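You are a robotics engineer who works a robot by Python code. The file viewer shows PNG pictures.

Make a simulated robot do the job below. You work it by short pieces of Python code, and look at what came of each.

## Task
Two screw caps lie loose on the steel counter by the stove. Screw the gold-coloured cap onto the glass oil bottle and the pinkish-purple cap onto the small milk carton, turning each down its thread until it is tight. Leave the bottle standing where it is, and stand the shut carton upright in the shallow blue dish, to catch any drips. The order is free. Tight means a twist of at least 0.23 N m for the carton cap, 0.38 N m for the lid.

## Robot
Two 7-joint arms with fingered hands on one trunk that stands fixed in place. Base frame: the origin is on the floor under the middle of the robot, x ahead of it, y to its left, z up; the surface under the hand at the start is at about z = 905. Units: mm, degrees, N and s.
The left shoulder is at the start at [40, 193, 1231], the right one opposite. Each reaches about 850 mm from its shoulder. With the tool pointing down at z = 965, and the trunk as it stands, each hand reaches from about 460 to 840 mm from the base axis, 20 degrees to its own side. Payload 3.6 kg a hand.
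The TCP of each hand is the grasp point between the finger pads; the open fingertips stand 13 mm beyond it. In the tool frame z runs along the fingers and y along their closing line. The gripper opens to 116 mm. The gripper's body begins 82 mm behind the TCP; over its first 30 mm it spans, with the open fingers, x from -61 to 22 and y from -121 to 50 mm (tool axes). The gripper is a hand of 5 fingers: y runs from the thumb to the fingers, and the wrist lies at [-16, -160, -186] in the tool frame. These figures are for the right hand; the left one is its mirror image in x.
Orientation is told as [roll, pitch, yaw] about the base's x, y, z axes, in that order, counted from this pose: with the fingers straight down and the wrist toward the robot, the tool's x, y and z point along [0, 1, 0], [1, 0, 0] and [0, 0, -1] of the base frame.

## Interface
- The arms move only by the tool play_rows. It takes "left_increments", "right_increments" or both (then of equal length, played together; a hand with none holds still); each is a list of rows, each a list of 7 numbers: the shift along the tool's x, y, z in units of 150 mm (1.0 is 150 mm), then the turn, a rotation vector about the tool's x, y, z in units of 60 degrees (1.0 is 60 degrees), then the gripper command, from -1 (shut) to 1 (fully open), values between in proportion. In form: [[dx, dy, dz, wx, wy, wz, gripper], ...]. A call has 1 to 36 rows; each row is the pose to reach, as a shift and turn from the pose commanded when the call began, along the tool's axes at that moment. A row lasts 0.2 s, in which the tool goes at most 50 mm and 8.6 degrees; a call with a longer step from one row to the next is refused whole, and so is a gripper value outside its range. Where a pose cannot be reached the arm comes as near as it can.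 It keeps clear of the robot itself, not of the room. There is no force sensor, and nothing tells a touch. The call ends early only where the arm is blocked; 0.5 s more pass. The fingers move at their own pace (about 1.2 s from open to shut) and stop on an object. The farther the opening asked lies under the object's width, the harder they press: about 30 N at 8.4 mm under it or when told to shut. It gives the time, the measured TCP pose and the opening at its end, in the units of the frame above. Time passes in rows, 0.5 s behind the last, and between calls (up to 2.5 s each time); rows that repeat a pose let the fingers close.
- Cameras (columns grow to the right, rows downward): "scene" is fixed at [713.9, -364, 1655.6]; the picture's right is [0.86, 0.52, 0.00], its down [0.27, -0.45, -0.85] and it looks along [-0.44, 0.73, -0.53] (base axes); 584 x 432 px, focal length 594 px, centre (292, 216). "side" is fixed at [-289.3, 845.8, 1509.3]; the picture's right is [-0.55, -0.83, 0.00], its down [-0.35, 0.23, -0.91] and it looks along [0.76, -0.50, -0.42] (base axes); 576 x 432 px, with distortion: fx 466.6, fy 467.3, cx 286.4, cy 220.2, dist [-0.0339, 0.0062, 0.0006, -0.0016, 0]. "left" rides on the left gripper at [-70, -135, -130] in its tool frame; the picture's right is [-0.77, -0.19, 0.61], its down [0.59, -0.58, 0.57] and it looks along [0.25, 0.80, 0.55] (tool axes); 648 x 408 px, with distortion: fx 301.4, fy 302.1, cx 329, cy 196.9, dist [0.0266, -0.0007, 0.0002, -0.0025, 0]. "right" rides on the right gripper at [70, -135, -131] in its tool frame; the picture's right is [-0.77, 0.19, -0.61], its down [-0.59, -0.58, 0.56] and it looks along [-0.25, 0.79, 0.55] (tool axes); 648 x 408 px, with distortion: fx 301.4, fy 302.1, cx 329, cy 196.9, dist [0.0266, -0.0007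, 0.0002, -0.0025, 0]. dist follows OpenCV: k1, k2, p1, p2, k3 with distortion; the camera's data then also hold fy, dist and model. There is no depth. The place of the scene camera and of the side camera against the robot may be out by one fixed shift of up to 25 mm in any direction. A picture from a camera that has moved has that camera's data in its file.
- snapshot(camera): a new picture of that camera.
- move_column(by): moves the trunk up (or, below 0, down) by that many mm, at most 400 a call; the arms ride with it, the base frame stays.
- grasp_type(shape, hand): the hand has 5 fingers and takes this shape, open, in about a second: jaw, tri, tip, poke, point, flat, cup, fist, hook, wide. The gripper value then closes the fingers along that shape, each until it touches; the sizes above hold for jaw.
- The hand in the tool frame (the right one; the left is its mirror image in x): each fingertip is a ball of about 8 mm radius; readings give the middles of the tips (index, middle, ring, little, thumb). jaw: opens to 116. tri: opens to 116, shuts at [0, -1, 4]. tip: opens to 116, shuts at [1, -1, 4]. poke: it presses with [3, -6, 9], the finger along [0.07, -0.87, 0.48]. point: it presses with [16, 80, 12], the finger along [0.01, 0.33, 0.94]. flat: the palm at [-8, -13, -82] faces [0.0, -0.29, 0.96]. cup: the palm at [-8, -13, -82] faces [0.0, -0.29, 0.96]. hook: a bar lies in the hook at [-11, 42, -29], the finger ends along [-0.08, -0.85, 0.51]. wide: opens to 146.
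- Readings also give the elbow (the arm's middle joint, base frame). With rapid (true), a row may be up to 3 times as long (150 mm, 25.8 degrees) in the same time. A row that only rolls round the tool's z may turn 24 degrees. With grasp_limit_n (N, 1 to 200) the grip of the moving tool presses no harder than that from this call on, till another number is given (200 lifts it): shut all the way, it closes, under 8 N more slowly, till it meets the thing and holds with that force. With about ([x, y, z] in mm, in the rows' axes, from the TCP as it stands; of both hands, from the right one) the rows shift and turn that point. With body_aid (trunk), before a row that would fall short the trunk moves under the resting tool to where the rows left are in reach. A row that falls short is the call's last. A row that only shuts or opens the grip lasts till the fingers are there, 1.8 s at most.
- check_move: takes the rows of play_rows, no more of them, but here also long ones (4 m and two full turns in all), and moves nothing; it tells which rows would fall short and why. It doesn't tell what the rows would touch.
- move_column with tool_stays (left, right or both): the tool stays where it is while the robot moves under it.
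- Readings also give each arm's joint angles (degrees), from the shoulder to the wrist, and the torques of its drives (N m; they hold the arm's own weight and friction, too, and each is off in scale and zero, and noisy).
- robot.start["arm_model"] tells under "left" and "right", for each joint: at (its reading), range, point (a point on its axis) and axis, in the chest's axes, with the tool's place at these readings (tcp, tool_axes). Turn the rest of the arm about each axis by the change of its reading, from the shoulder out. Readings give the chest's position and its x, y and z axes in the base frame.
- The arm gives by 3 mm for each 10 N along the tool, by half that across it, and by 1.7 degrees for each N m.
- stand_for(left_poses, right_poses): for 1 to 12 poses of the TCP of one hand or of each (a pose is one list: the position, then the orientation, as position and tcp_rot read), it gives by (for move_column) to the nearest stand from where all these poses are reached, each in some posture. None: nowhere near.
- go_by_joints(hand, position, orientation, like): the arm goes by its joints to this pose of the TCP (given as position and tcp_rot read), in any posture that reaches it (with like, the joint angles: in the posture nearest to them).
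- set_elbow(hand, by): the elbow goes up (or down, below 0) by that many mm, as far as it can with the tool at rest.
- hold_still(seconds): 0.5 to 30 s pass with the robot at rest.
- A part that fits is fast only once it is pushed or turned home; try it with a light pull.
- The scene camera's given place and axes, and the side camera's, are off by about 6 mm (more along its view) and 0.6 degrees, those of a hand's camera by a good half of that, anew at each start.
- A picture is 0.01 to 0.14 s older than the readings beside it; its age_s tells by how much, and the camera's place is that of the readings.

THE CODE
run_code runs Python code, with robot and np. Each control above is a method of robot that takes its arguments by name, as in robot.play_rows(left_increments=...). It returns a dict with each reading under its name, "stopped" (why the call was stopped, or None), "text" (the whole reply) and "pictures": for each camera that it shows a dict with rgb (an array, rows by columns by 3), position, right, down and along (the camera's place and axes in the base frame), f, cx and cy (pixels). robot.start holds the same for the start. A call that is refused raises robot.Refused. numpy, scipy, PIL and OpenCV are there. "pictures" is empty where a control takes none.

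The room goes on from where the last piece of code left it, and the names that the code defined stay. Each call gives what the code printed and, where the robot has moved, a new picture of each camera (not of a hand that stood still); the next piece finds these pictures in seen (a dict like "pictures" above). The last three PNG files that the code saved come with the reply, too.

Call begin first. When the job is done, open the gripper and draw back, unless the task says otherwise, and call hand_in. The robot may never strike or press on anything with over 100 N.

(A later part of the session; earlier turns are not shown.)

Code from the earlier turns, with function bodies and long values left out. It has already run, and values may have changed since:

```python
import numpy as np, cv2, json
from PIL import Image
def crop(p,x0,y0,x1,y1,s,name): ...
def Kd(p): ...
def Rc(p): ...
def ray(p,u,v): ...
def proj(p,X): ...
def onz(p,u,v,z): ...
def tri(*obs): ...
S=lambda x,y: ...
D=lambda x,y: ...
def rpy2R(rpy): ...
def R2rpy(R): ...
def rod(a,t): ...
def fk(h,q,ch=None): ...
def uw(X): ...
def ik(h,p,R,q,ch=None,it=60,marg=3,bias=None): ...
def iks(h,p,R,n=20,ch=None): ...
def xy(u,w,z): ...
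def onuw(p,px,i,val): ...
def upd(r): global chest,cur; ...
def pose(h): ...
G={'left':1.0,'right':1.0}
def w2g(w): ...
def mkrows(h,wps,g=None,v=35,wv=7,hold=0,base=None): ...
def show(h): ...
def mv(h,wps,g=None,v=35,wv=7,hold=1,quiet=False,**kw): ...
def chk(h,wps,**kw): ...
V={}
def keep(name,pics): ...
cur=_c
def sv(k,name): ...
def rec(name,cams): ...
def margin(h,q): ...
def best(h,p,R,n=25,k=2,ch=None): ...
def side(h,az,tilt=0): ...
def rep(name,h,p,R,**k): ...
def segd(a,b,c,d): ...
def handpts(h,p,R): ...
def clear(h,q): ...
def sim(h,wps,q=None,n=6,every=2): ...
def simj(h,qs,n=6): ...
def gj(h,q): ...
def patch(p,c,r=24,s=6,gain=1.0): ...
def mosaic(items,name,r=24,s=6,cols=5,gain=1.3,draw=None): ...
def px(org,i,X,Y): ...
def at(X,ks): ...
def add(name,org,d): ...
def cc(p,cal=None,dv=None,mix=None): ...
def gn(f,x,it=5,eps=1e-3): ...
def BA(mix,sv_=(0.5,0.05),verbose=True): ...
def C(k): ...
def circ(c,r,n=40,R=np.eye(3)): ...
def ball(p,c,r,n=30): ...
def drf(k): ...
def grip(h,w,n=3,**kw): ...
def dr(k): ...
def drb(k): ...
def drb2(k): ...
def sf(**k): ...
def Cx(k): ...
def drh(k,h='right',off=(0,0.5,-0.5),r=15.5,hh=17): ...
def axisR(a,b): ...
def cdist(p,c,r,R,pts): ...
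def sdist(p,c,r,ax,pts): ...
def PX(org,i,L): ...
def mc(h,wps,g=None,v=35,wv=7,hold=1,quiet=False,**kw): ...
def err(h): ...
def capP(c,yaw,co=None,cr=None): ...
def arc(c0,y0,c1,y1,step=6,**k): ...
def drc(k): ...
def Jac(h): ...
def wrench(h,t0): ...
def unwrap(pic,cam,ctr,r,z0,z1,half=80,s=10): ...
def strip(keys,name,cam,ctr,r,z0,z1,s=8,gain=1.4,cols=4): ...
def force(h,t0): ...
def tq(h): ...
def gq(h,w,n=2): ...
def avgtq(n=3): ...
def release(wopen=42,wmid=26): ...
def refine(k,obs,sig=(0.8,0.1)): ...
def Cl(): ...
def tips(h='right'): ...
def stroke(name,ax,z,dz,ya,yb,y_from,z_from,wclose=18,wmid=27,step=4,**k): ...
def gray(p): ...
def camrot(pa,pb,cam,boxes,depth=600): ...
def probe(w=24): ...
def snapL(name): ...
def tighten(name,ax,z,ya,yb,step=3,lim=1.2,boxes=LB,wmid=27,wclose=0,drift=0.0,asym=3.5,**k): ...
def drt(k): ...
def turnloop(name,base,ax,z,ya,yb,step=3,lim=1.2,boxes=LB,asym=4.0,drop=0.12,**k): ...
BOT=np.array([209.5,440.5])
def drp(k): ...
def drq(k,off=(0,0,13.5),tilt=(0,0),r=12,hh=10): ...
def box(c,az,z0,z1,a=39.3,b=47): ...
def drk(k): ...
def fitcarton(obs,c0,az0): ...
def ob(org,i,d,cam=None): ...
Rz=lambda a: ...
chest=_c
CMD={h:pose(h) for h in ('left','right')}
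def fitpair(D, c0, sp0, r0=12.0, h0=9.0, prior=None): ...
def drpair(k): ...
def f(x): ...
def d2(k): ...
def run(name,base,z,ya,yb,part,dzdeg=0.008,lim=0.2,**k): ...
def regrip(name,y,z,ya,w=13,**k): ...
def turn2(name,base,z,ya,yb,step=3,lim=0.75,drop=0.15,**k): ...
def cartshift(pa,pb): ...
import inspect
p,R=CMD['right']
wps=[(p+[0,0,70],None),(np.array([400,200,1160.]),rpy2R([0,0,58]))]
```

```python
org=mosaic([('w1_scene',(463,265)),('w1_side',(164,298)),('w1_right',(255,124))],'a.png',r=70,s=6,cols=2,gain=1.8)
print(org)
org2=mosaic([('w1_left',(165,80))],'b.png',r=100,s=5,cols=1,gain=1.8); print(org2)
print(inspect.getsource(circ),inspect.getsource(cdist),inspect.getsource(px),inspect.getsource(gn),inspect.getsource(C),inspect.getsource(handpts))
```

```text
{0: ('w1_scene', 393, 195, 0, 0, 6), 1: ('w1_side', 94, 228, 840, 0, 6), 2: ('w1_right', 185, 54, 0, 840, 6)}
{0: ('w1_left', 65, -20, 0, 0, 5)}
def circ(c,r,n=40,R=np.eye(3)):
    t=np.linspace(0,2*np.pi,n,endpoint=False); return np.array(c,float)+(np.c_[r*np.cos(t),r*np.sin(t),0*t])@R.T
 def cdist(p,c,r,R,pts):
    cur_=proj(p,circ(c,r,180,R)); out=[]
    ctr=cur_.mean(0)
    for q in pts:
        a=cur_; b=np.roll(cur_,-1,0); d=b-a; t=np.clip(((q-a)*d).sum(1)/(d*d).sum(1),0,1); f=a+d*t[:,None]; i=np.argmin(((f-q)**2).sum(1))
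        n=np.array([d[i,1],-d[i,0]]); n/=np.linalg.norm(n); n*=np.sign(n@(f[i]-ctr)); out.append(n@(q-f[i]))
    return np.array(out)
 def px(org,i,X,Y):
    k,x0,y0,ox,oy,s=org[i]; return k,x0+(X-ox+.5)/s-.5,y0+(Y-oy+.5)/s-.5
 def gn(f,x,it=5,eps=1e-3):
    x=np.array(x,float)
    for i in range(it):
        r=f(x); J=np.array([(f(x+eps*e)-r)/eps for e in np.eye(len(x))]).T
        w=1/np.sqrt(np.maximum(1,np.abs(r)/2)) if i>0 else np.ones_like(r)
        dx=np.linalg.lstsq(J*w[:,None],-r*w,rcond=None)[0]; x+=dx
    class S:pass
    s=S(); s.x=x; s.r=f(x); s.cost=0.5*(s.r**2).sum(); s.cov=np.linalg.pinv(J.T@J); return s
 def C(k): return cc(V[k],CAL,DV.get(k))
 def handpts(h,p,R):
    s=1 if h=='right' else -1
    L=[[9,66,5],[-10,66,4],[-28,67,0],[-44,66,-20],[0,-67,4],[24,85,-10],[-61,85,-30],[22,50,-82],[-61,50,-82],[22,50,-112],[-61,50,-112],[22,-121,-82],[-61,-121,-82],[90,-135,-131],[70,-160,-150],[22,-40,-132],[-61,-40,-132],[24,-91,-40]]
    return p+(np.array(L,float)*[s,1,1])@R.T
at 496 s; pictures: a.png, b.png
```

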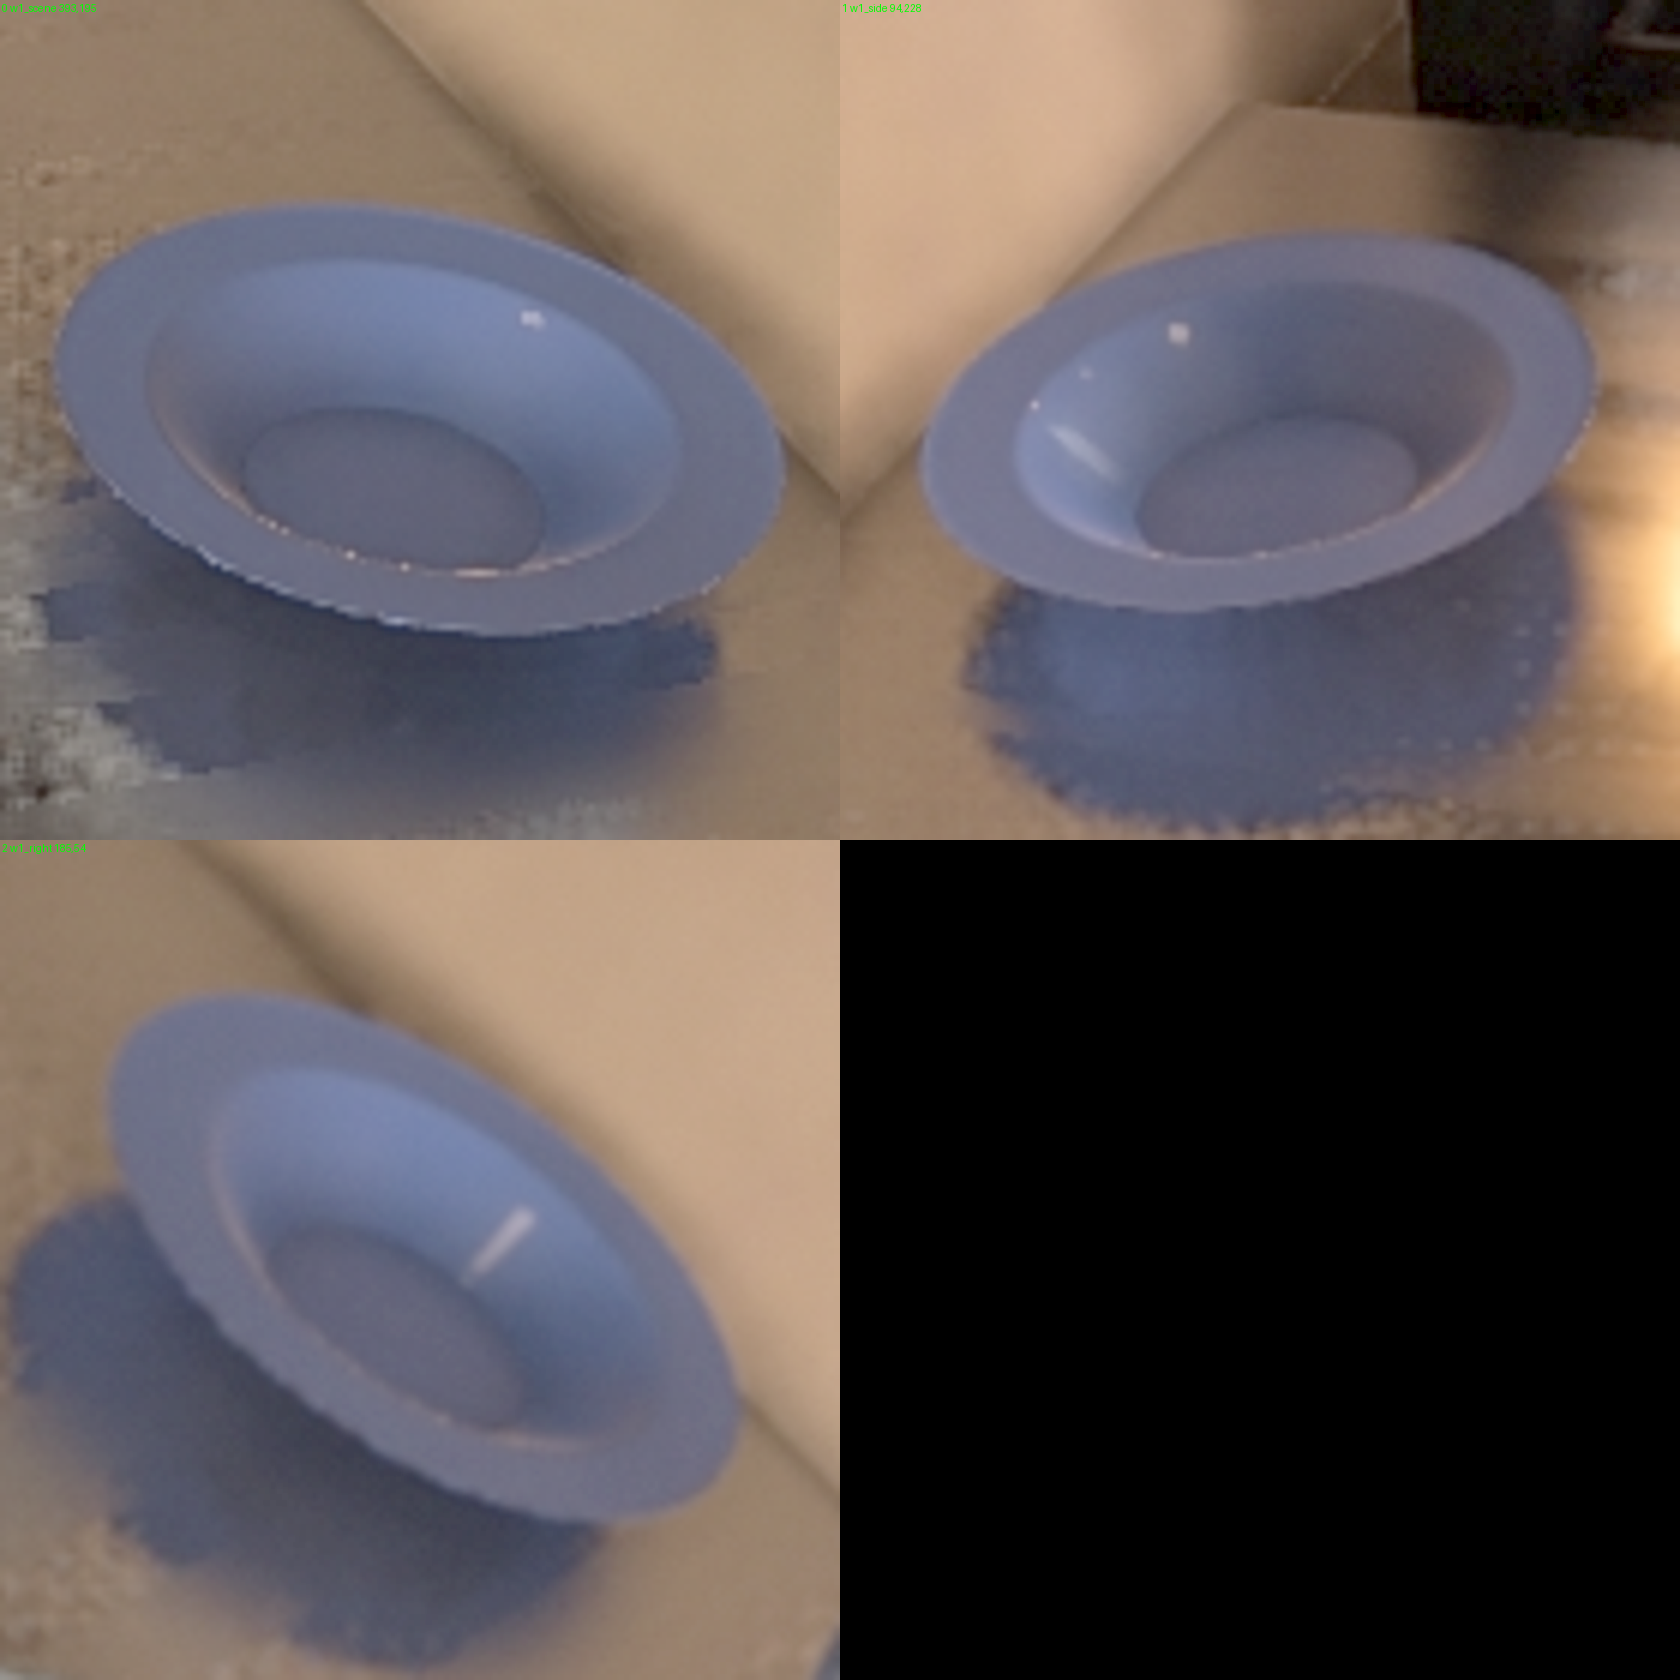

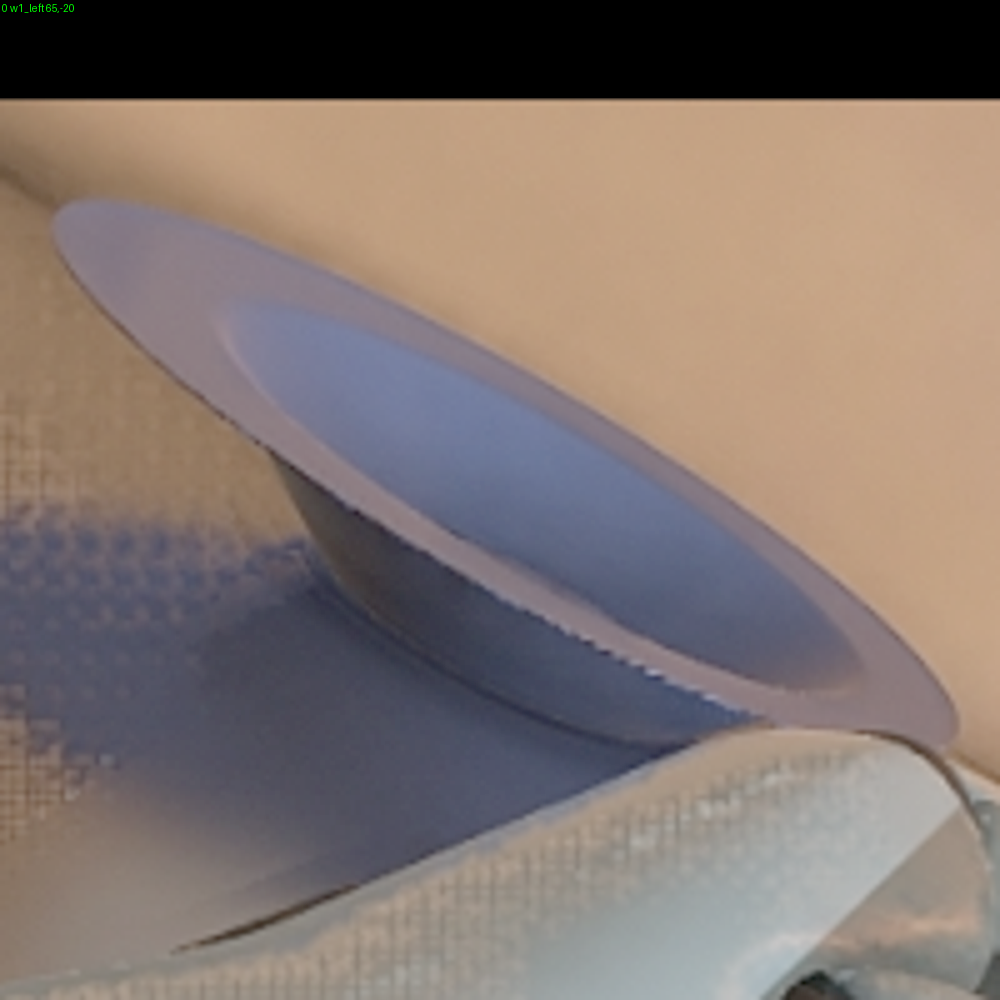

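```python
def P_(o,i,L): return np.array([px(o,i,X,Y)[1:] for X,Y in L])
rim={'w1_scene':P_(org,0,[(55,370),(100,270),(200,218),(330,201),(480,222),(620,275),(730,360),(786,465),(740,565),(640,620),(520,634),(380,620),(220,564),(110,487)]),
'w1_side':P_(org,1,[(920,462),(960,370),(1060,296),(1200,248),(1360,231),(1500,254),(1580,320),(1597,385),(1550,480),(1440,550),(1300,598),(1170,611),(1030,590),(950,540)]),
'w1_right':P_(org,2,[(106,1110),(150,1020),(250,990),(380,1020),(520,1100),(640,1215),(720,1340),(738,1430),(700,1495),(610,1522),(480,1495),(340,1420),(200,1300),(130,1200)]),
'w1_left':P_(org2,0,[(52,228),(100,198),(250,238),(450,330),(650,447),(850,595),(958,715),(130,340),(270,447),(450,570),(650,672)])}
flo={'w1_scene':P_(org,0,[(243,470),(280,423),(360,407),(450,423),(520,468),(544,520)]),
'w1_side':P_(org,1,[(1137,515),(1170,462),(1240,427),(1320,415),(1390,432),(1418,472)]),
'w1_right':P_(org,2,[(266,1265),(320,1224),(400,1243),(470,1290),(522,1380)])}
inn={'w1_scene':P_(org,0,[(145,375),(200,287),(350,260),(520,294),(640,370),(682,450),(620,545),(480,573),(300,540),(190,470)]),
'w1_side':P_(org,1,[(1014,455),(1070,365),(1200,300),(1340,280),(1470,310),(1516,380),(1440,490),(1260,557),(1100,540)])}
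def f(x):
    r=[]
    for k,q in rim.items(): r.append(cdist(C(k),[x[0],x[1],x[2]],x[3],np.eye(3),q))
    for k,q in flo.items(): r.append(cdist(C(k),[x[0],x[1],x[4]],x[5],np.eye(3),q))
    for k,q in inn.items(): r.append(cdist(C(k),[x[0],x[1],x[6]],x[7],np.eye(3),q))
    return np.concatenate(r)/0.5
s=gn(f,[517,612,950,115,920,45,948,80],8); print(s.x,s.cost,np.sqrt(np.diag(s.cov))); print(np.round(s.r*.5,1))
DISH=s.x.copy()
for k in rim:
    s1=gn(lambda x: cdist(C(k),[x[0],x[1],DISH[2]],x[2],np.eye(3),rim[k]),[517,612,115]); print(k,s1.x)
```

```text
[516.5 606.8 959.7 115.  920.4  48.6 957.   84.8] 38.52858522204486 [0.2 0.2 0.2 0.2 0.6 0.4 0.4 0.3]
[-0.2  0.3  0.6  0.7  0.2 -0.2 -0.8  0.  -0.   0.6  0.2  0.1  0.   0.2  0.4  0.6  0.5  0.1  0.3  0.9 -0.4 -0.8 -0.3 -0.9 -0.3  0.1  0.7  0.7 -0.1
 -1.2  0.2  0.4 -0.1 -1.  -0.9 -0.1  0.1  0.6  0.4 -0.   0.3  0.4 -0.8  0.3  0.1 -0.1 -0.3 -0.6  0.3  0.  -0.7  0.5 -0.   0.2  0.4  0.3  0.4  0.
 -0.4  0.6  0.3  0.1  0.3  0.3 -0.5  0.1 -0.5 -0.5 -0.4 -0.6  0.2  1.2  0.  -0.3 -0.5 -0.4 -0.1 -0.3  0.2  0.2  0.5 -0.6 -0.5  0.1  0.7 -0.  -0.6
  0.3 -0.2]
w1_scene [516.2 606.7 115.3]
w1_side [517.9 607.7 115.4]
w1_right [516.  605.4 114.4]
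w1_left [516.8 606.7 114.9]
at 496 s; pictures: none, as the robot has not moved
```

```python
print([j['range'] for j in robot.start['arm_model']['left']['joints']] if 'joints' in robot.start['arm_model']['left'] else robot.start['arm_model']['left'])
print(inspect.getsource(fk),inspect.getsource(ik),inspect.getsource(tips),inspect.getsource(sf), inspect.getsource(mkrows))
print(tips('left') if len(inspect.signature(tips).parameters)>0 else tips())
print(BOT, {k:v for k,v in cur.items() if 'chest' in k})
```

```text
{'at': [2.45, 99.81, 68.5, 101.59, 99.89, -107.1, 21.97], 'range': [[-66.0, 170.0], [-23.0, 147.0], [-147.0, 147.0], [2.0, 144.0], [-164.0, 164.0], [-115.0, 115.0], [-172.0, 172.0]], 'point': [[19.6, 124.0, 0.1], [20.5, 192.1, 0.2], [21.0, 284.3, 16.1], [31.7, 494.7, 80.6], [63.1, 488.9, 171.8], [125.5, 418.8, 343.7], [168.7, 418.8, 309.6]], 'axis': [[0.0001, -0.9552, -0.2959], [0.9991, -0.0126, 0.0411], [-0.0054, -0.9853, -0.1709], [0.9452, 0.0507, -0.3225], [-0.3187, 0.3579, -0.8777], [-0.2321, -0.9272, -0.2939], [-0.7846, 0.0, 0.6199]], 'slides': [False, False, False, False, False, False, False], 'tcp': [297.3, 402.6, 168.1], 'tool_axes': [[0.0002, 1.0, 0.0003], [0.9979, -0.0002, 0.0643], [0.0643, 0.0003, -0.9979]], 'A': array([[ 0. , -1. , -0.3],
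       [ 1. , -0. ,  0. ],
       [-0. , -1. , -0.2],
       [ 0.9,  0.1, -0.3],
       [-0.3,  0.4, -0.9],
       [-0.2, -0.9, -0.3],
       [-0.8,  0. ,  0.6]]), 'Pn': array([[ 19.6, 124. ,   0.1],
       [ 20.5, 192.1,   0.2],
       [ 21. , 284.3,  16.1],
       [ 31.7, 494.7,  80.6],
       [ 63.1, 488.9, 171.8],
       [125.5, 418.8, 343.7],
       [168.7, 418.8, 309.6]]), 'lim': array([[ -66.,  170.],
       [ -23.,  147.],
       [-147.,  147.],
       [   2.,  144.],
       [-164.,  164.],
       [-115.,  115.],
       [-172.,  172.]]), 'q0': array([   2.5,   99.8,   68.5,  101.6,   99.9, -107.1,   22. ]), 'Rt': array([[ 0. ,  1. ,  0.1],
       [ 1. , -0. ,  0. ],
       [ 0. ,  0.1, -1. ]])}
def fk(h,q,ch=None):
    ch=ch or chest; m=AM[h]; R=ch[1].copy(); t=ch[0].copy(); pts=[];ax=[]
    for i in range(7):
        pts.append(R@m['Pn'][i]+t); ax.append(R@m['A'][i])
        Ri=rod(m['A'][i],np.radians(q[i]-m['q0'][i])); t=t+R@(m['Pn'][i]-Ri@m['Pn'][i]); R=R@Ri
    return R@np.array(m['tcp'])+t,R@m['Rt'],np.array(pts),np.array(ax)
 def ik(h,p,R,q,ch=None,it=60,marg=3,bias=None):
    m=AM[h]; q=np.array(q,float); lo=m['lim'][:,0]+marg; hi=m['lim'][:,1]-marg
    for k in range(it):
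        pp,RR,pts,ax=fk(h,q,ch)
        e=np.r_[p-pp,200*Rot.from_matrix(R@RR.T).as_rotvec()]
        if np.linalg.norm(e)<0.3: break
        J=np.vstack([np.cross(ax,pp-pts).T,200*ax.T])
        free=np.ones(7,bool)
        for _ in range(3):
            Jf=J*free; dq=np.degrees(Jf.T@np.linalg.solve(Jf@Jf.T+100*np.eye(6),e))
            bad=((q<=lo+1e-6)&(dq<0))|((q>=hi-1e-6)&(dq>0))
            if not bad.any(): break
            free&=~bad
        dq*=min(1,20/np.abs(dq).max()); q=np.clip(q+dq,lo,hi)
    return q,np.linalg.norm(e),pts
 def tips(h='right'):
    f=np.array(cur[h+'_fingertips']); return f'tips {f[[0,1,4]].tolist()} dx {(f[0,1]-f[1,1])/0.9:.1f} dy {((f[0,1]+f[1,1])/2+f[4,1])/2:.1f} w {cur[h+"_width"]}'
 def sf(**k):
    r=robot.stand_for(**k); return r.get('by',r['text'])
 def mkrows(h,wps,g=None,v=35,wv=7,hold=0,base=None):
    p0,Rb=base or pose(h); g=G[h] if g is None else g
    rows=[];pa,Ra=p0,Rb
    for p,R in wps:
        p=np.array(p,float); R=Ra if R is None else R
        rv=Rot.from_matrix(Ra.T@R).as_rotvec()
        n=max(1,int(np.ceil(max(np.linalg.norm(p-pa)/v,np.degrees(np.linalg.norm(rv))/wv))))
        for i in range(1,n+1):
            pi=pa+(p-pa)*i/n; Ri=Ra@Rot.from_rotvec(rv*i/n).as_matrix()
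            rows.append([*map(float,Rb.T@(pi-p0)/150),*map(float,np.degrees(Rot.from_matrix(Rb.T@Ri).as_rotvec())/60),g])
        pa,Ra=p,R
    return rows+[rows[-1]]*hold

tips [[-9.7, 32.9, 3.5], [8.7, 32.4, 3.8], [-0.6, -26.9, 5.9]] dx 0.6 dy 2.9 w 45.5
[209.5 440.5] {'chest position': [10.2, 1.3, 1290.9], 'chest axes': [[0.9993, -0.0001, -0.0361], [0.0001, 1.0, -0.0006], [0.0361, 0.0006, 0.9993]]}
at 496 s; pictures: none, as the robot has not moved
```

```python
ch0=(chest[0].copy(),chest[1].copy())
pL,RL=CMD['left']
def plan(tl,azd):
    return [(np.array([385,267,1000.]),side('left',-57,tl)),(np.array([395,270,1090.]),side('left',-50,tl)),(np.array([500,400,1100.]),side('left',-15,tl)),(np.array([516,607,1090.]),side('left',azd,tl)),(np.array([516,607,1006.]),side('left',azd,tl))]
for dz in (0,120,220):
    chest=(ch0[0]+[0,0,dz],ch0[1])
    q0,e,_=ik('left',pL,RL,cur['left_joint angles'])
    print('=== dz',dz,np.round(q0),e)
    sim('left',plan(40,20),q=q0,n=6,every=3)
chest=ch0
```

```text
=== dz 0 [-27.  54. -28. 128. 107.  47.   5.] 0.0351019270089761
[-26.  68. -26. 135. 129.  46. -11.] e 0 elb [ -50.  473. 1172.] armbot 55 handbot 71 cab 278 lowhand 962 lowarm 1002
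[-20.  83. -27. 140. 150.  47. -22.] e 0 elb [  -1.  501. 1242.] armbot 33 handbot 71 cab 262 lowhand 973 lowarm 1052
-
[-29.  78.  -8. 141. 161.  41. -32.] e 20 elb [ -33.  496. 1233.] armbot 28 handbot 70 cab 247 lowhand 1007 lowarm 1080
[-63. 111.  26. 141. 161.  46.   1.] e 35 elb [  56.  489. 1383.] armbot 25 handbot 82 cab 207 lowhand 1048 lowarm 1138
-
[-46. 144.  -5. 141. 161.  71.  42.] e 34 elb [ 175.  400. 1467.] armbot 27 handbot 66 cab 190 lowhand 1064 lowarm 1135
[-48. 144.  -5. 125. 161.  59.  54.] e 75 elb [ 178.  401. 1463.] armbot -6 handbot 106 cab 143 lowhand 1056 lowarm 1131
-
[-48. 144. -12. 111. 161.  44.  68.] e 99 elb [ 175.  404. 1463.] armbot -6 handbot 111 cab 133 lowhand 1045 lowarm 1144
[-55. 144. -11.  88. 161.  20.  85.] e 121 elb [ 185.  409. 1444.] armbot 66 handbot 168 cab 117 lowhand 1032 lowarm 1169
-
[-63. 144.  -6.  87. 161.  21.  86.] e 122 elb [ 194.  414. 1424.] armbot 49 handbot 164 cab 147 lowhand 997 lowarm 1140
[-63. 144.  -7.  89. 161.  20.  86.] e 129 elb [ 194.  414. 1424.] armbot 41 handbot 150 cab 157 lowhand 978 lowarm 1134
-
=== dz 120 [-20.  43. -35. 101.  84.  46.  27.] 0.007855961729096719
[-23.  49. -31. 111. 104.  35.   3.] e 0 elb [ -66.  417. 1211.] armbot 55 handbot 71 cab 278 lowhand 962 lowarm 1002
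[-18.  62. -34. 119. 133.  36. -22.] e 0 elb [ -29.  460. 1256.] armbot 45 handbot 71 cab 262 lowhand 973 lowarm 1052
-
[-17.  67. -33. 128. 142.  45. -27.] e 0 elb [ -20.  474. 1279.] armbot 48 handbot 74 cab 243 lowhand 1018 lowarm 1097
[-16.  72. -31. 137. 151.  54. -30.] e 0 elb [  -9.  484. 1300.] armbot 60 handbot 79 cab 198 lowhand 1063 lowarm 1142
-
[ -5.  67. -31. 131. 161.  68. -30.] e 0 elb [  30.  476. 1275.] armbot 34 handbot 86 cab 188 lowhand 1068 lowarm 1147
[ -2.  31.  -4. 118. 159.  71. -64.] e 0 elb [  37.  354. 1141.] armbot 40 handbot 120 cab 137 lowhand 1073 lowarm 1086
-
[  5.  31.   3. 104. 155.  75. -59.] e 0 elb [  79.  352. 1145.] armbot 9 handbot 130 cab 142 lowhand 1068 lowarm 1090
[ 17.  32.   8.  81. 150.  76. -52.] e 0 elb [ 143.  357. 1166.] armbot -13 handbot 174 cab 147 lowhand 1063 lowarm 1111
-
[ 17.  31.   7.  75. 147.  71. -46.] e 0 elb [ 143.  348. 1161.] armbot -8 handbot 174 cab 189 lowhand 1021 lowarm 1100
[ 18.  29.   5.  66. 143.  66. -40.] e 0 elb [ 148.  340. 1158.] armbot -2 handbot 174 cab 231 lowhand 979 lowarm 1058
-
=== dz 220 [-10.  33. -43.  72.  71.  54.  46.] 0.11056513364813937
[-14.  40. -38.  86.  80.  37.  27.] e 0 elb [ -35.  380. 1267.] armbot 55 handbot 71 cab 278 lowhand 962 lowarm 1002
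[-17.  44. -31.  96. 107.  22.  -8.] e 0 elb [ -45.  396. 1283.] armbot 46 handbot 71 cab 262 lowhand 973 lowarm 1052
-
[-18.  49. -32. 108. 126.  31. -22.] e 0 elb [ -44.  418. 1304.] armbot 55 handbot 74 cab 243 lowhand 1018 lowarm 1097
[-18.  54. -32. 118. 137.  41. -29.] e 0 elb [ -39.  436. 1323.] armbot 65 handbot 79 cab 198 lowhand 1063 lowarm 1142
-
[-10.  49. -29. 113. 146.  54. -32.] e 0 elb [  -3.  421. 1297.] armbot 56 handbot 86 cab 188 lowhand 1068 lowarm 1147
[  1.  43. -25. 102. 152.  66. -34.] e 0 elb [  51.  396. 1272.] armbot 42 handbot 120 cab 137 lowhand 1073 lowarm 1152
-
[  7.  41. -19.  88. 155.  70. -31.] e 0 elb [  86.  389. 1271.] armbot 20 handbot 130 cab 142 lowhand 1068 lowarm 1147
[ 19.  39. -14.  62. 156.  70. -26.] e 0 elb [ 152.  376. 1285.] armbot 25 handbot 174 cab 147 lowhand 1063 lowarm 1142
-
[ 23.  36. -17.  50. 152.  63. -20.] e 0 elb [ 170.  357. 1280.] armbot 24 handbot 174 cab 189 lowhand 1021 lowarm 1100
[ 29.  31. -20.  30. 146.  54.  -9.] e 0 elb [ 205.  329. 1284.] armbot 41 handbot 174 cab 231 lowhand 979 lowarm 1058
-
at 496 s; pictures: none, as the robot has not moved
```

```python
gq('left',44); gq('left',50); gq('left',60); gq('left',80)
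rec('w2',['left','right'])
show('left')
print(np.array(cur['left_fingertips']))
o=mosaic([('w1_left',(325,280)),('w2_left',(325,280))],'a.png',r=105,s=4,cols=2,gain=1.2)
```

```text
left [380.1 265.3 993.8] [-76.3  -5.9  47.3] w 80.0 q [-27.1  53.6 -27.9 127.5 106.8  46.8   5.2] elb [ -78.7  429.5 1117.4] t 499.0
[[ -9.1  48.6   4. ]
 [ 10.1  47.6   4.4]
 [ 27.7  48.    0.2]
 [ 45.6  50.8 -17. ]
 [ -0.6 -48.6   5.3]]
at 499 s; pictures: scene, left, side, a.png
```

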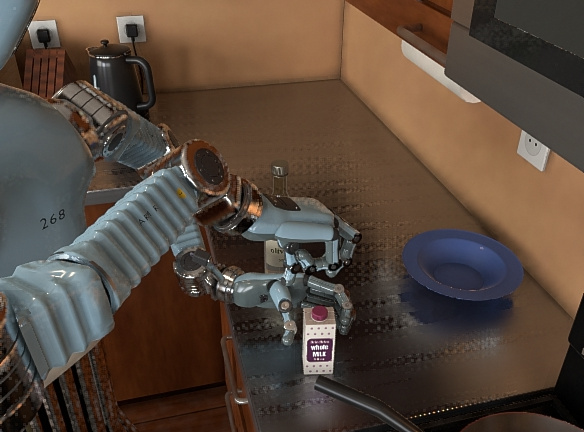

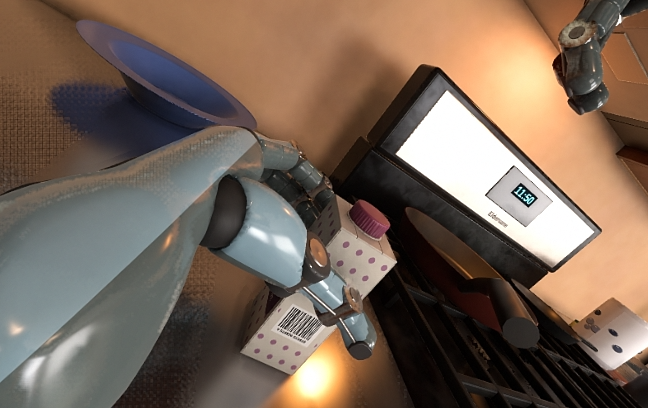

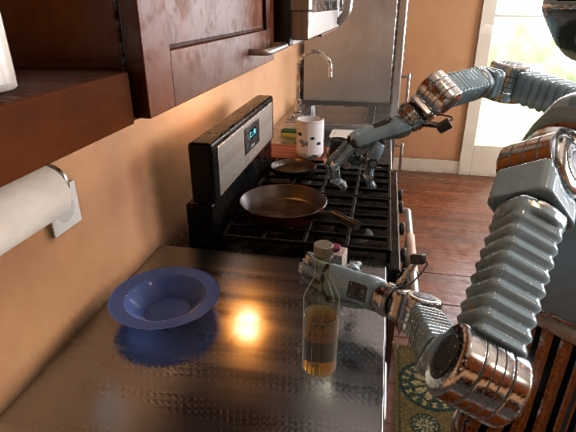

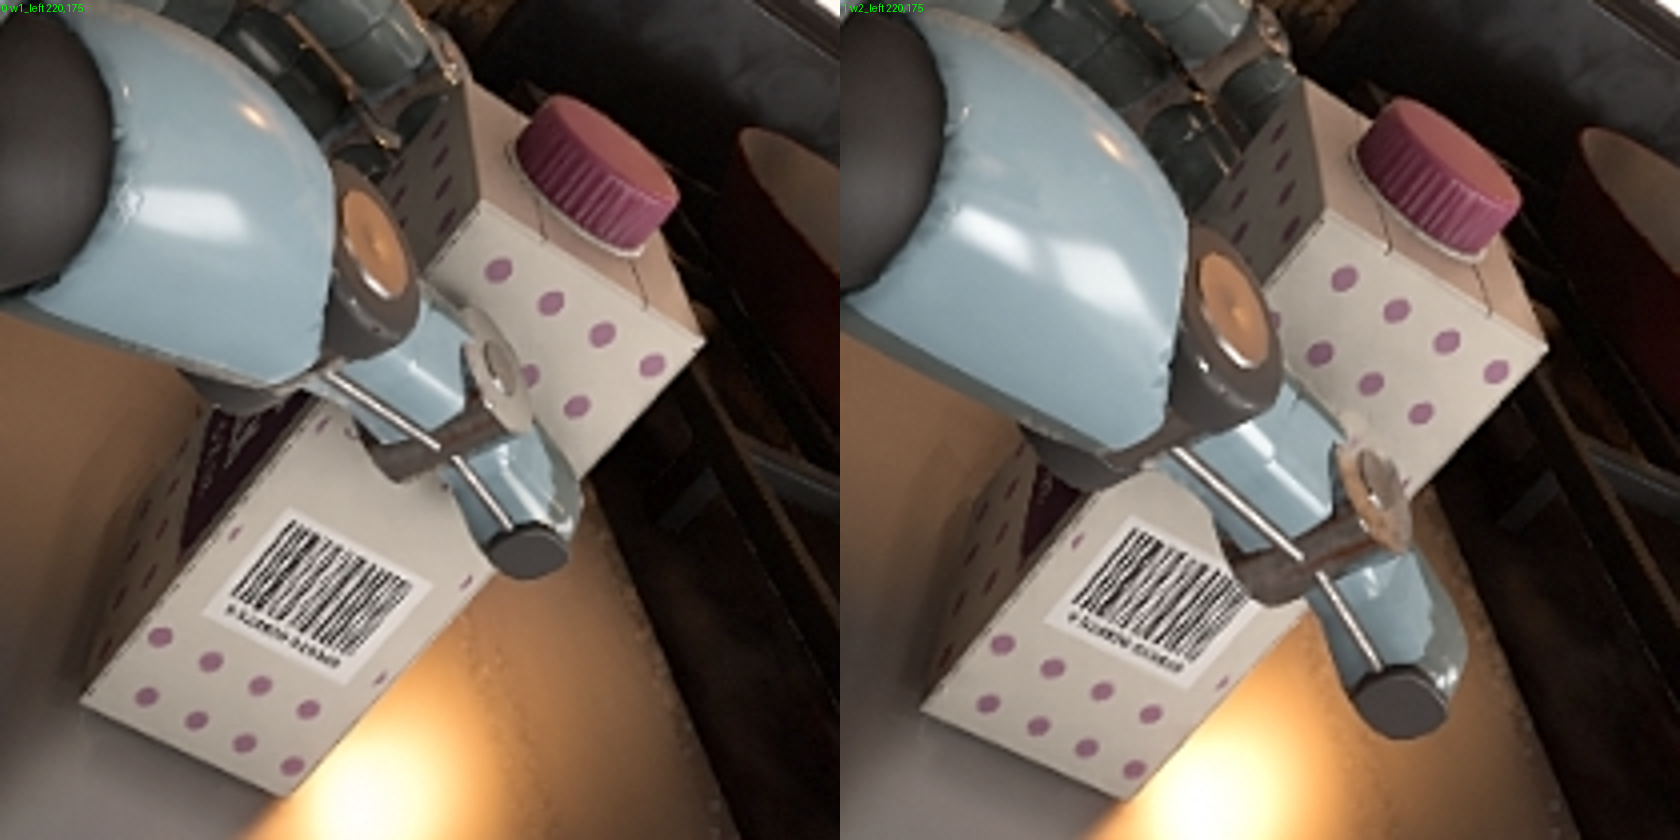

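```python
xc=fitcarton(ob(o,1,{'c2t':(1324,210),'c1t':(1549,349),'c4t':(1306,80),'c2b':(920,709),'c1b':(1127,799)}),[387,265,1021.3],-57)
p,R=CMD['left']
mc('left',[(p+[0,0,60],None)],v=20)
print(clear('left',cur['left_joint angles']))
r=upd(robot.move_column(by=100)); print(r['stopped'])
CMD={h:pose(h) for h in('left','right')}
show('left'); show('right'); print(cur['chest position'], chest[0], clear('left',cur['left_joint angles']))
```

```text
carton top [ 384.9  264.9 1021.8] tilt [ 0.2 -0.1] az -57.4 cost 5.9 sd [0.7 0.2 0.3 0.1 0.3 0.4]
left pos [ 379.7  264.5 1052.7] err [-1.1  0.6 -1.8] rot err [ 0.  -0.3  0.3] w 80.0 tq [0.34, 6.34, 4.68, 5.55, -1.59, 0.21, -0.13]
armbot 67 handbot 83 cab 284 lowhand 1002 lowarm 1011
None
left [ 379.3  265.2 1154. ] [-76.3  -5.8  47.3] w 80.0 q [-29.9  56.9 -21.4 137.6 120.   47.2  -5.9] elb [ -90.1  443.8 1237.6] t 502.2
right [ 398.7  201.6 1257.6] [ 0.   0.2 58. ] w 44.4 q [ 78.8  25.8 -57.8 113.8  55.1 -69.8  44.2] elb [ 353.5 -224.3 1369.8] t 502.2
[2.6, 1.0, 1393.7] [   2.6    1.  1393.7] armbot 66 handbot 82 cab 184 lowhand 1102 lowarm 1111
at 502 s; pictures: scene, right, left, side
```

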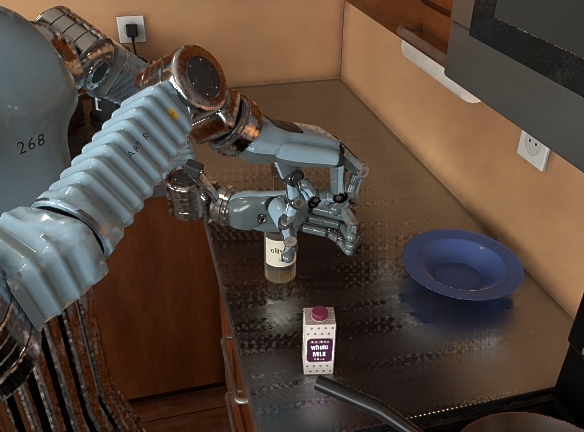

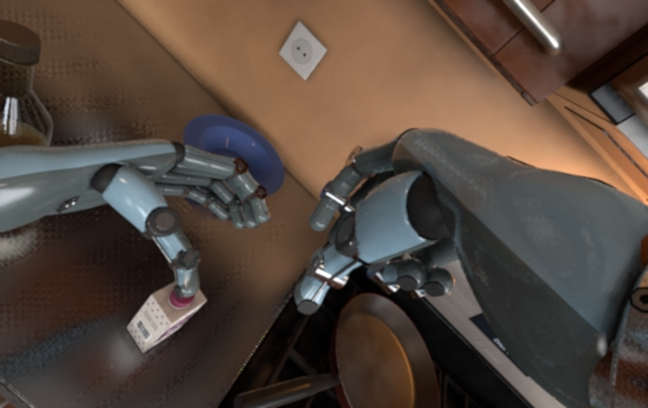

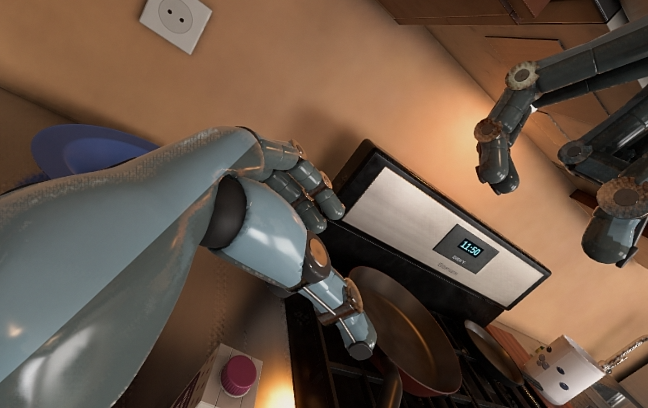

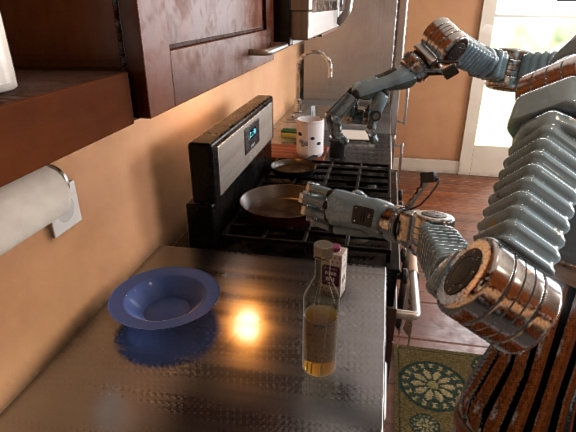

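```python
ch0=(chest[0].copy(),chest[1].copy())
rng=np.random.default_rng(0)
for dz in (50,90):
  chest=(ch0[0]+[-0.07*dz,0,dz],ch0[1])
  for tl,az in ((40,20),(40,30),(50,20),(50,30),(35,35)):
    P=np.array([516.5,607,1006.]);R=side('left',az,tl); out=[]
    for q3 in (-90,-60,-30,0,30):
        q,e,pts=ik('left',P,R,[23,36,q3,50,140-q3*-1+20,63,-20])
        out.append(f"{np.round(q).astype(int).tolist()} e{e:.0f} {np.round(pts[3]).astype(int).tolist()} {clear('left',q).split()[1]}")
    print(dz,tl,az); print('   '+'\n   '.join(out))
chest=ch0
```

```text
50 40 20
   [24, 41, -26, 54, 161, 68, -19] e0 [165, 377, 1232] -14
   [22, 38, -18, 54, 155, 66, -23] e0 [162, 366, 1222] -12
   [22, 36, -14, 54, 152, 65, -25] e0 [161, 360, 1217] -10
   [21, 34, -11, 54, 150, 65, -26] e0 [160, 355, 1213] -8
   [21, 32, -5, 54, 145, 63, -29] e0 [159, 345, 1205] -2
50 40 30
   [31, 34, -21, 41, 156, 72, -17] e0 [206, 341, 1235] 25
   [30, 32, -15, 41, 151, 71, -19] e0 [205, 335, 1230] 27
   [30, 31, -13, 41, 149, 70, -20] e0 [205, 333, 1228] 28
   [30, 31, -11, 41, 147, 70, -21] e0 [205, 331, 1227] 29
   [30, 29, -5, 41, 143, 69, -22] e0 [205, 324, 1223] 33
50 50 20
   [25, 37, -14, 52, 160, 69, -37] e0 [176, 363, 1229] -2
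   [25, 37, -15, 52, 161, 69, -37] e0 [176, 364, 1230] -2
   [25, 36, -12, 52, 159, 69, -38] e0 [176, 361, 1227] -1
   [25, 36, -11, 52, 158, 69, -39] e0 [176, 358, 1225] -0
   [24, 33, -5, 52, 153, 68, -42] e0 [176, 349, 1218] 3
50 50 30
   [34, 34, -17, 38, 161, 73, -30] e0 [221, 340, 1247] 38
   [34, 33, -12, 38, 157, 73, -32] e0 [220, 336, 1244] 39
   [34, 32, -11, 38, 155, 72, -32] e0 [221, 334, 1243] 39
   [34, 32, -10, 38, 155, 72, -33] e0 [221, 333, 1242] 40
   [34, 31, -6, 38, 151, 72, -34] e0 [221, 328, 1239] 42
50 35 35
   [36, 30, -20, 28, 150, 70, -7] e0 [233, 317, 1243] 54
   [36, 29, -15, 28, 146, 69, -8] e0 [233, 313, 1241] 56
   [36, 28, -14, 28, 144, 69, -9] e0 [233, 312, 1240] 57
   [36, 28, -11, 28, 142, 69, -9] e0 [233, 310, 1239] 57
   [36, 27, -6, 28, 137, 68, -10] e0 [232, 307, 1237] 59
90 40 20
   [28, 35, -28, 37, 156, 59, -12] e0 [189, 347, 1268] 22
   [28, 33, -21, 37, 150, 58, -15] e0 [187, 341, 1262] 23
   [27, 32, -17, 37, 148, 57, -16] e0 [187, 338, 1260] 23
   [27, 31, -13, 37, 145, 57, -17] e0 [186, 334, 1257] 24
   [27, 29, -6, 37, 139, 55, -20] e0 [185, 326, 1252] 27
90 40 30
   [44, 26, -24, 6, 150, 54, -4] e5 [245, 302, 1290] 97
   [40, 27, -18, 16, 147, 58, -8] e5 [262, 289, 1303] 80
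   [39, 27, -16, 16, 145, 58, -8] e5 [262, 289, 1303] 81
   [39, 27, -13, 15, 142, 58, -9] e5 [262, 290, 1303] 81
   [44, 26, -7, 6, 134, 54, -5] e5 [245, 300, 1288] 96
90 50 20
   [31, 35, -22, 37, 161, 61, -29] e0 [201, 345, 1275] 35
   [30, 34, -18, 36, 158, 61, -30] e0 [200, 342, 1273] 36
   [30, 33, -15, 36, 155, 60, -31] e0 [200, 339, 1271] 36
   [30, 32, -13, 36, 154, 60, -32] e0 [200, 337, 1269] 36
   [30, 30, -6, 36, 148, 59, -34] e0 [200, 330, 1265] 38
90 50 30
   [41, 30, -19, 18, 158, 62, -23] e11 [274, 290, 1320] 86
   [41, 29, -14, 18, 152, 61, -24] e11 [275, 292, 1321] 86
   [41, 29, -12, 18, 151, 61, -25] e10 [275, 292, 1321] 86
   [41, 28, -10, 18, 149, 61, -25] e10 [275, 293, 1321] 87
   [47, 27, -6, 5, 141, 54, -20] e7 [249, 307, 1297] 113
90 35 35
   [35, 28, -15, 25, 144, 66, -5] e18 [265, 282, 1303] 67
   [33, 27, -11, 28, 141, 65, -7] e17 [259, 287, 1298] 61
   [44, 25, -11, 5, 135, 58, 2] e21 [226, 305, 1272] 102
   [34, 25, -3, 27, 134, 64, -8] e17 [261, 288, 1301] 64
   [44, 24, 2, 5, 123, 57, 2] e22 [225, 298, 1269] 100
at 502 s; pictures: none, as the robot has not moved
```

```python
r=upd(robot.move_column(by=60,tool_stays='left')); print(r['stopped'])
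CMD={h:pose(h) for h in('left','right')}
r=upd(robot.grasp_type(shape='tri',hand='left')); G['left']=1.0
gq('left',80)
print(np.array(cur['left_fingertips']), cur['left_width'])
RG=side('left',-57.4,40); CT=np.array([385.7,265.0,1021.8])
PG=np.r_[CT[:2],1000.]-RG@[0,0,4.5]; print(PG)
wps=[(PG+[0,0,90],RG)]
sim('left',wps+[(PG,RG)])
mc('left',wps,v=20,wv=5)
show('left'); print(clear('left',cur['left_joint angles']),chest[0])
```

```text
None
[[ -8.7  47.1   4.4]
 [  8.7  48.    3.6]
 [ 24.4 -27.  -50.5]
 [ 36.9 -29.3 -59.4]
 [  0.  -48.3   5.4]] 78.5
[ 383.8  267.9 1002.9]
[-27.  57. -26. 127. 118.  41.  -6.] e 0 elb [ -78.  442. 1290.] armbot 58 handbot 72 cab 189 lowhand 1096 lowarm 1122
[-23.  64. -29. 127. 130.  40. -15.] e 0 elb [ -54.  464. 1315.] armbot 51 handbot 68 cab 191 lowhand 1081 lowarm 1134
[-17.  71. -34. 127. 142.  40. -24.] e 0 elb [ -23.  481. 1339.] armbot 46 handbot 69 cab 195 lowhand 1065 lowarm 1145
-
[-17.  66. -35. 122. 137.  37. -23.] e 0 elb [ -28.  469. 1315.] armbot 44 handbot 69 cab 225 lowhand 1035 lowarm 1115
[-17.  61. -36. 116. 132.  34. -21.] e 0 elb [ -33.  456. 1292.] armbot 44 handbot 69 cab 255 lowhand 1005 lowarm 1085
[-17.  56. -36. 109. 126.  31. -18.] e 0 elb [ -36.  440. 1271.] armbot 44 handbot 69 cab 262 lowhand 975 lowarm 1055
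-
left pos [ 385.3  267.6 1091.7] err [ 1.5 -0.3 -1.2] rot err [-0.1  0.1 -0.2] w 78.2 tq [3.1, 9.13, 4.79, 4.93, -1.05, 0.36, -0.12]
left [ 385.3  267.6 1091.7] [-50.    0.1  32.4] w 78.2 q [-17.3  71.1 -34.2 127.1 141.6  39.8 -23.4] elb [ -23.6  480.1 1340. ] t 508.0
armbot 44 handbot 68 cab 195 lowhand 1065 lowarm 1145 [   1.1    0.6 1454.8]
at 508 s; pictures: scene, right, left, side
```

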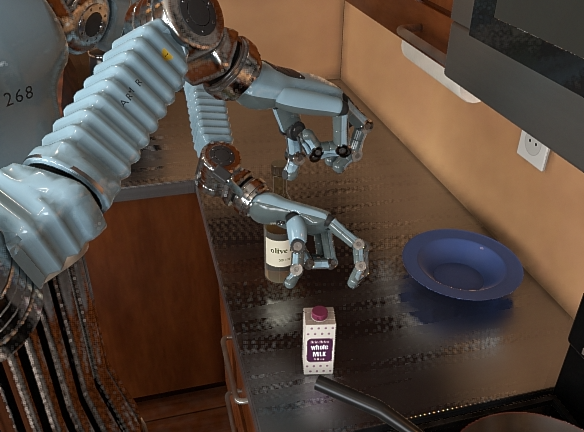

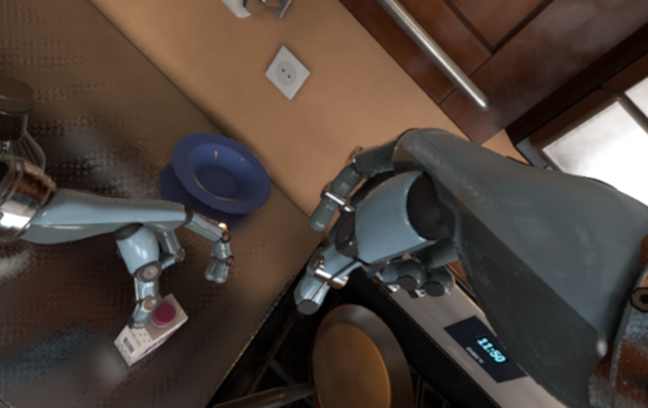

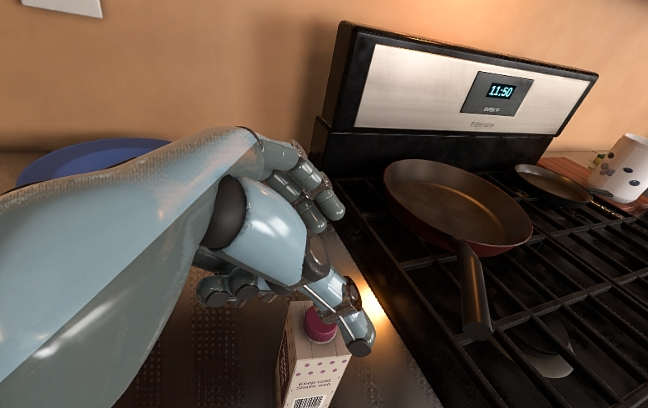

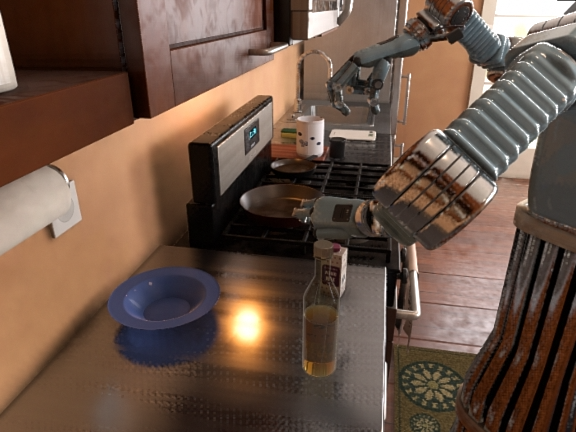

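```python
PGc=PG+[-1.0,0.3,1.0]
mc('left',[(PGc+[0,0,35],RG)],v=20)
mc('left',[(PGc,RG)],v=12)
rec('w3',['left','right','scene'])
print(clear('left',cur['left_joint angles']))
o=mosaic([('w3_left',(335,280))],'a.png',r=115,s=5,cols=1,gain=1.2)
mosaic([('w3_scene',(320,325)),('w3_right',(150,320))],'b.png',r=65,s=5,cols=2,gain=1.3)
```

```text
left pos [ 384.2  267.2 1039.4] err [ 1.4 -1.   0.5] rot err [-0.1  0.1 -0.2] w 78.2 tq [3.38, 8.75, 4.67, 5.04, -0.98, 0.4, -0.12]
left pos [ 383.   267.  1003.7] err [ 0.2 -1.2 -0.2] rot err [-0.1  0.1 -0.2] w 78.2 tq [3.19, 8.47, 4.25, 5.15, -0.87, 0.51, -0.12]
armbot 44 handbot 69 cab 263 lowhand 976 lowarm 1057
at 510 s; pictures: scene, left, side, a.png, b.png
```

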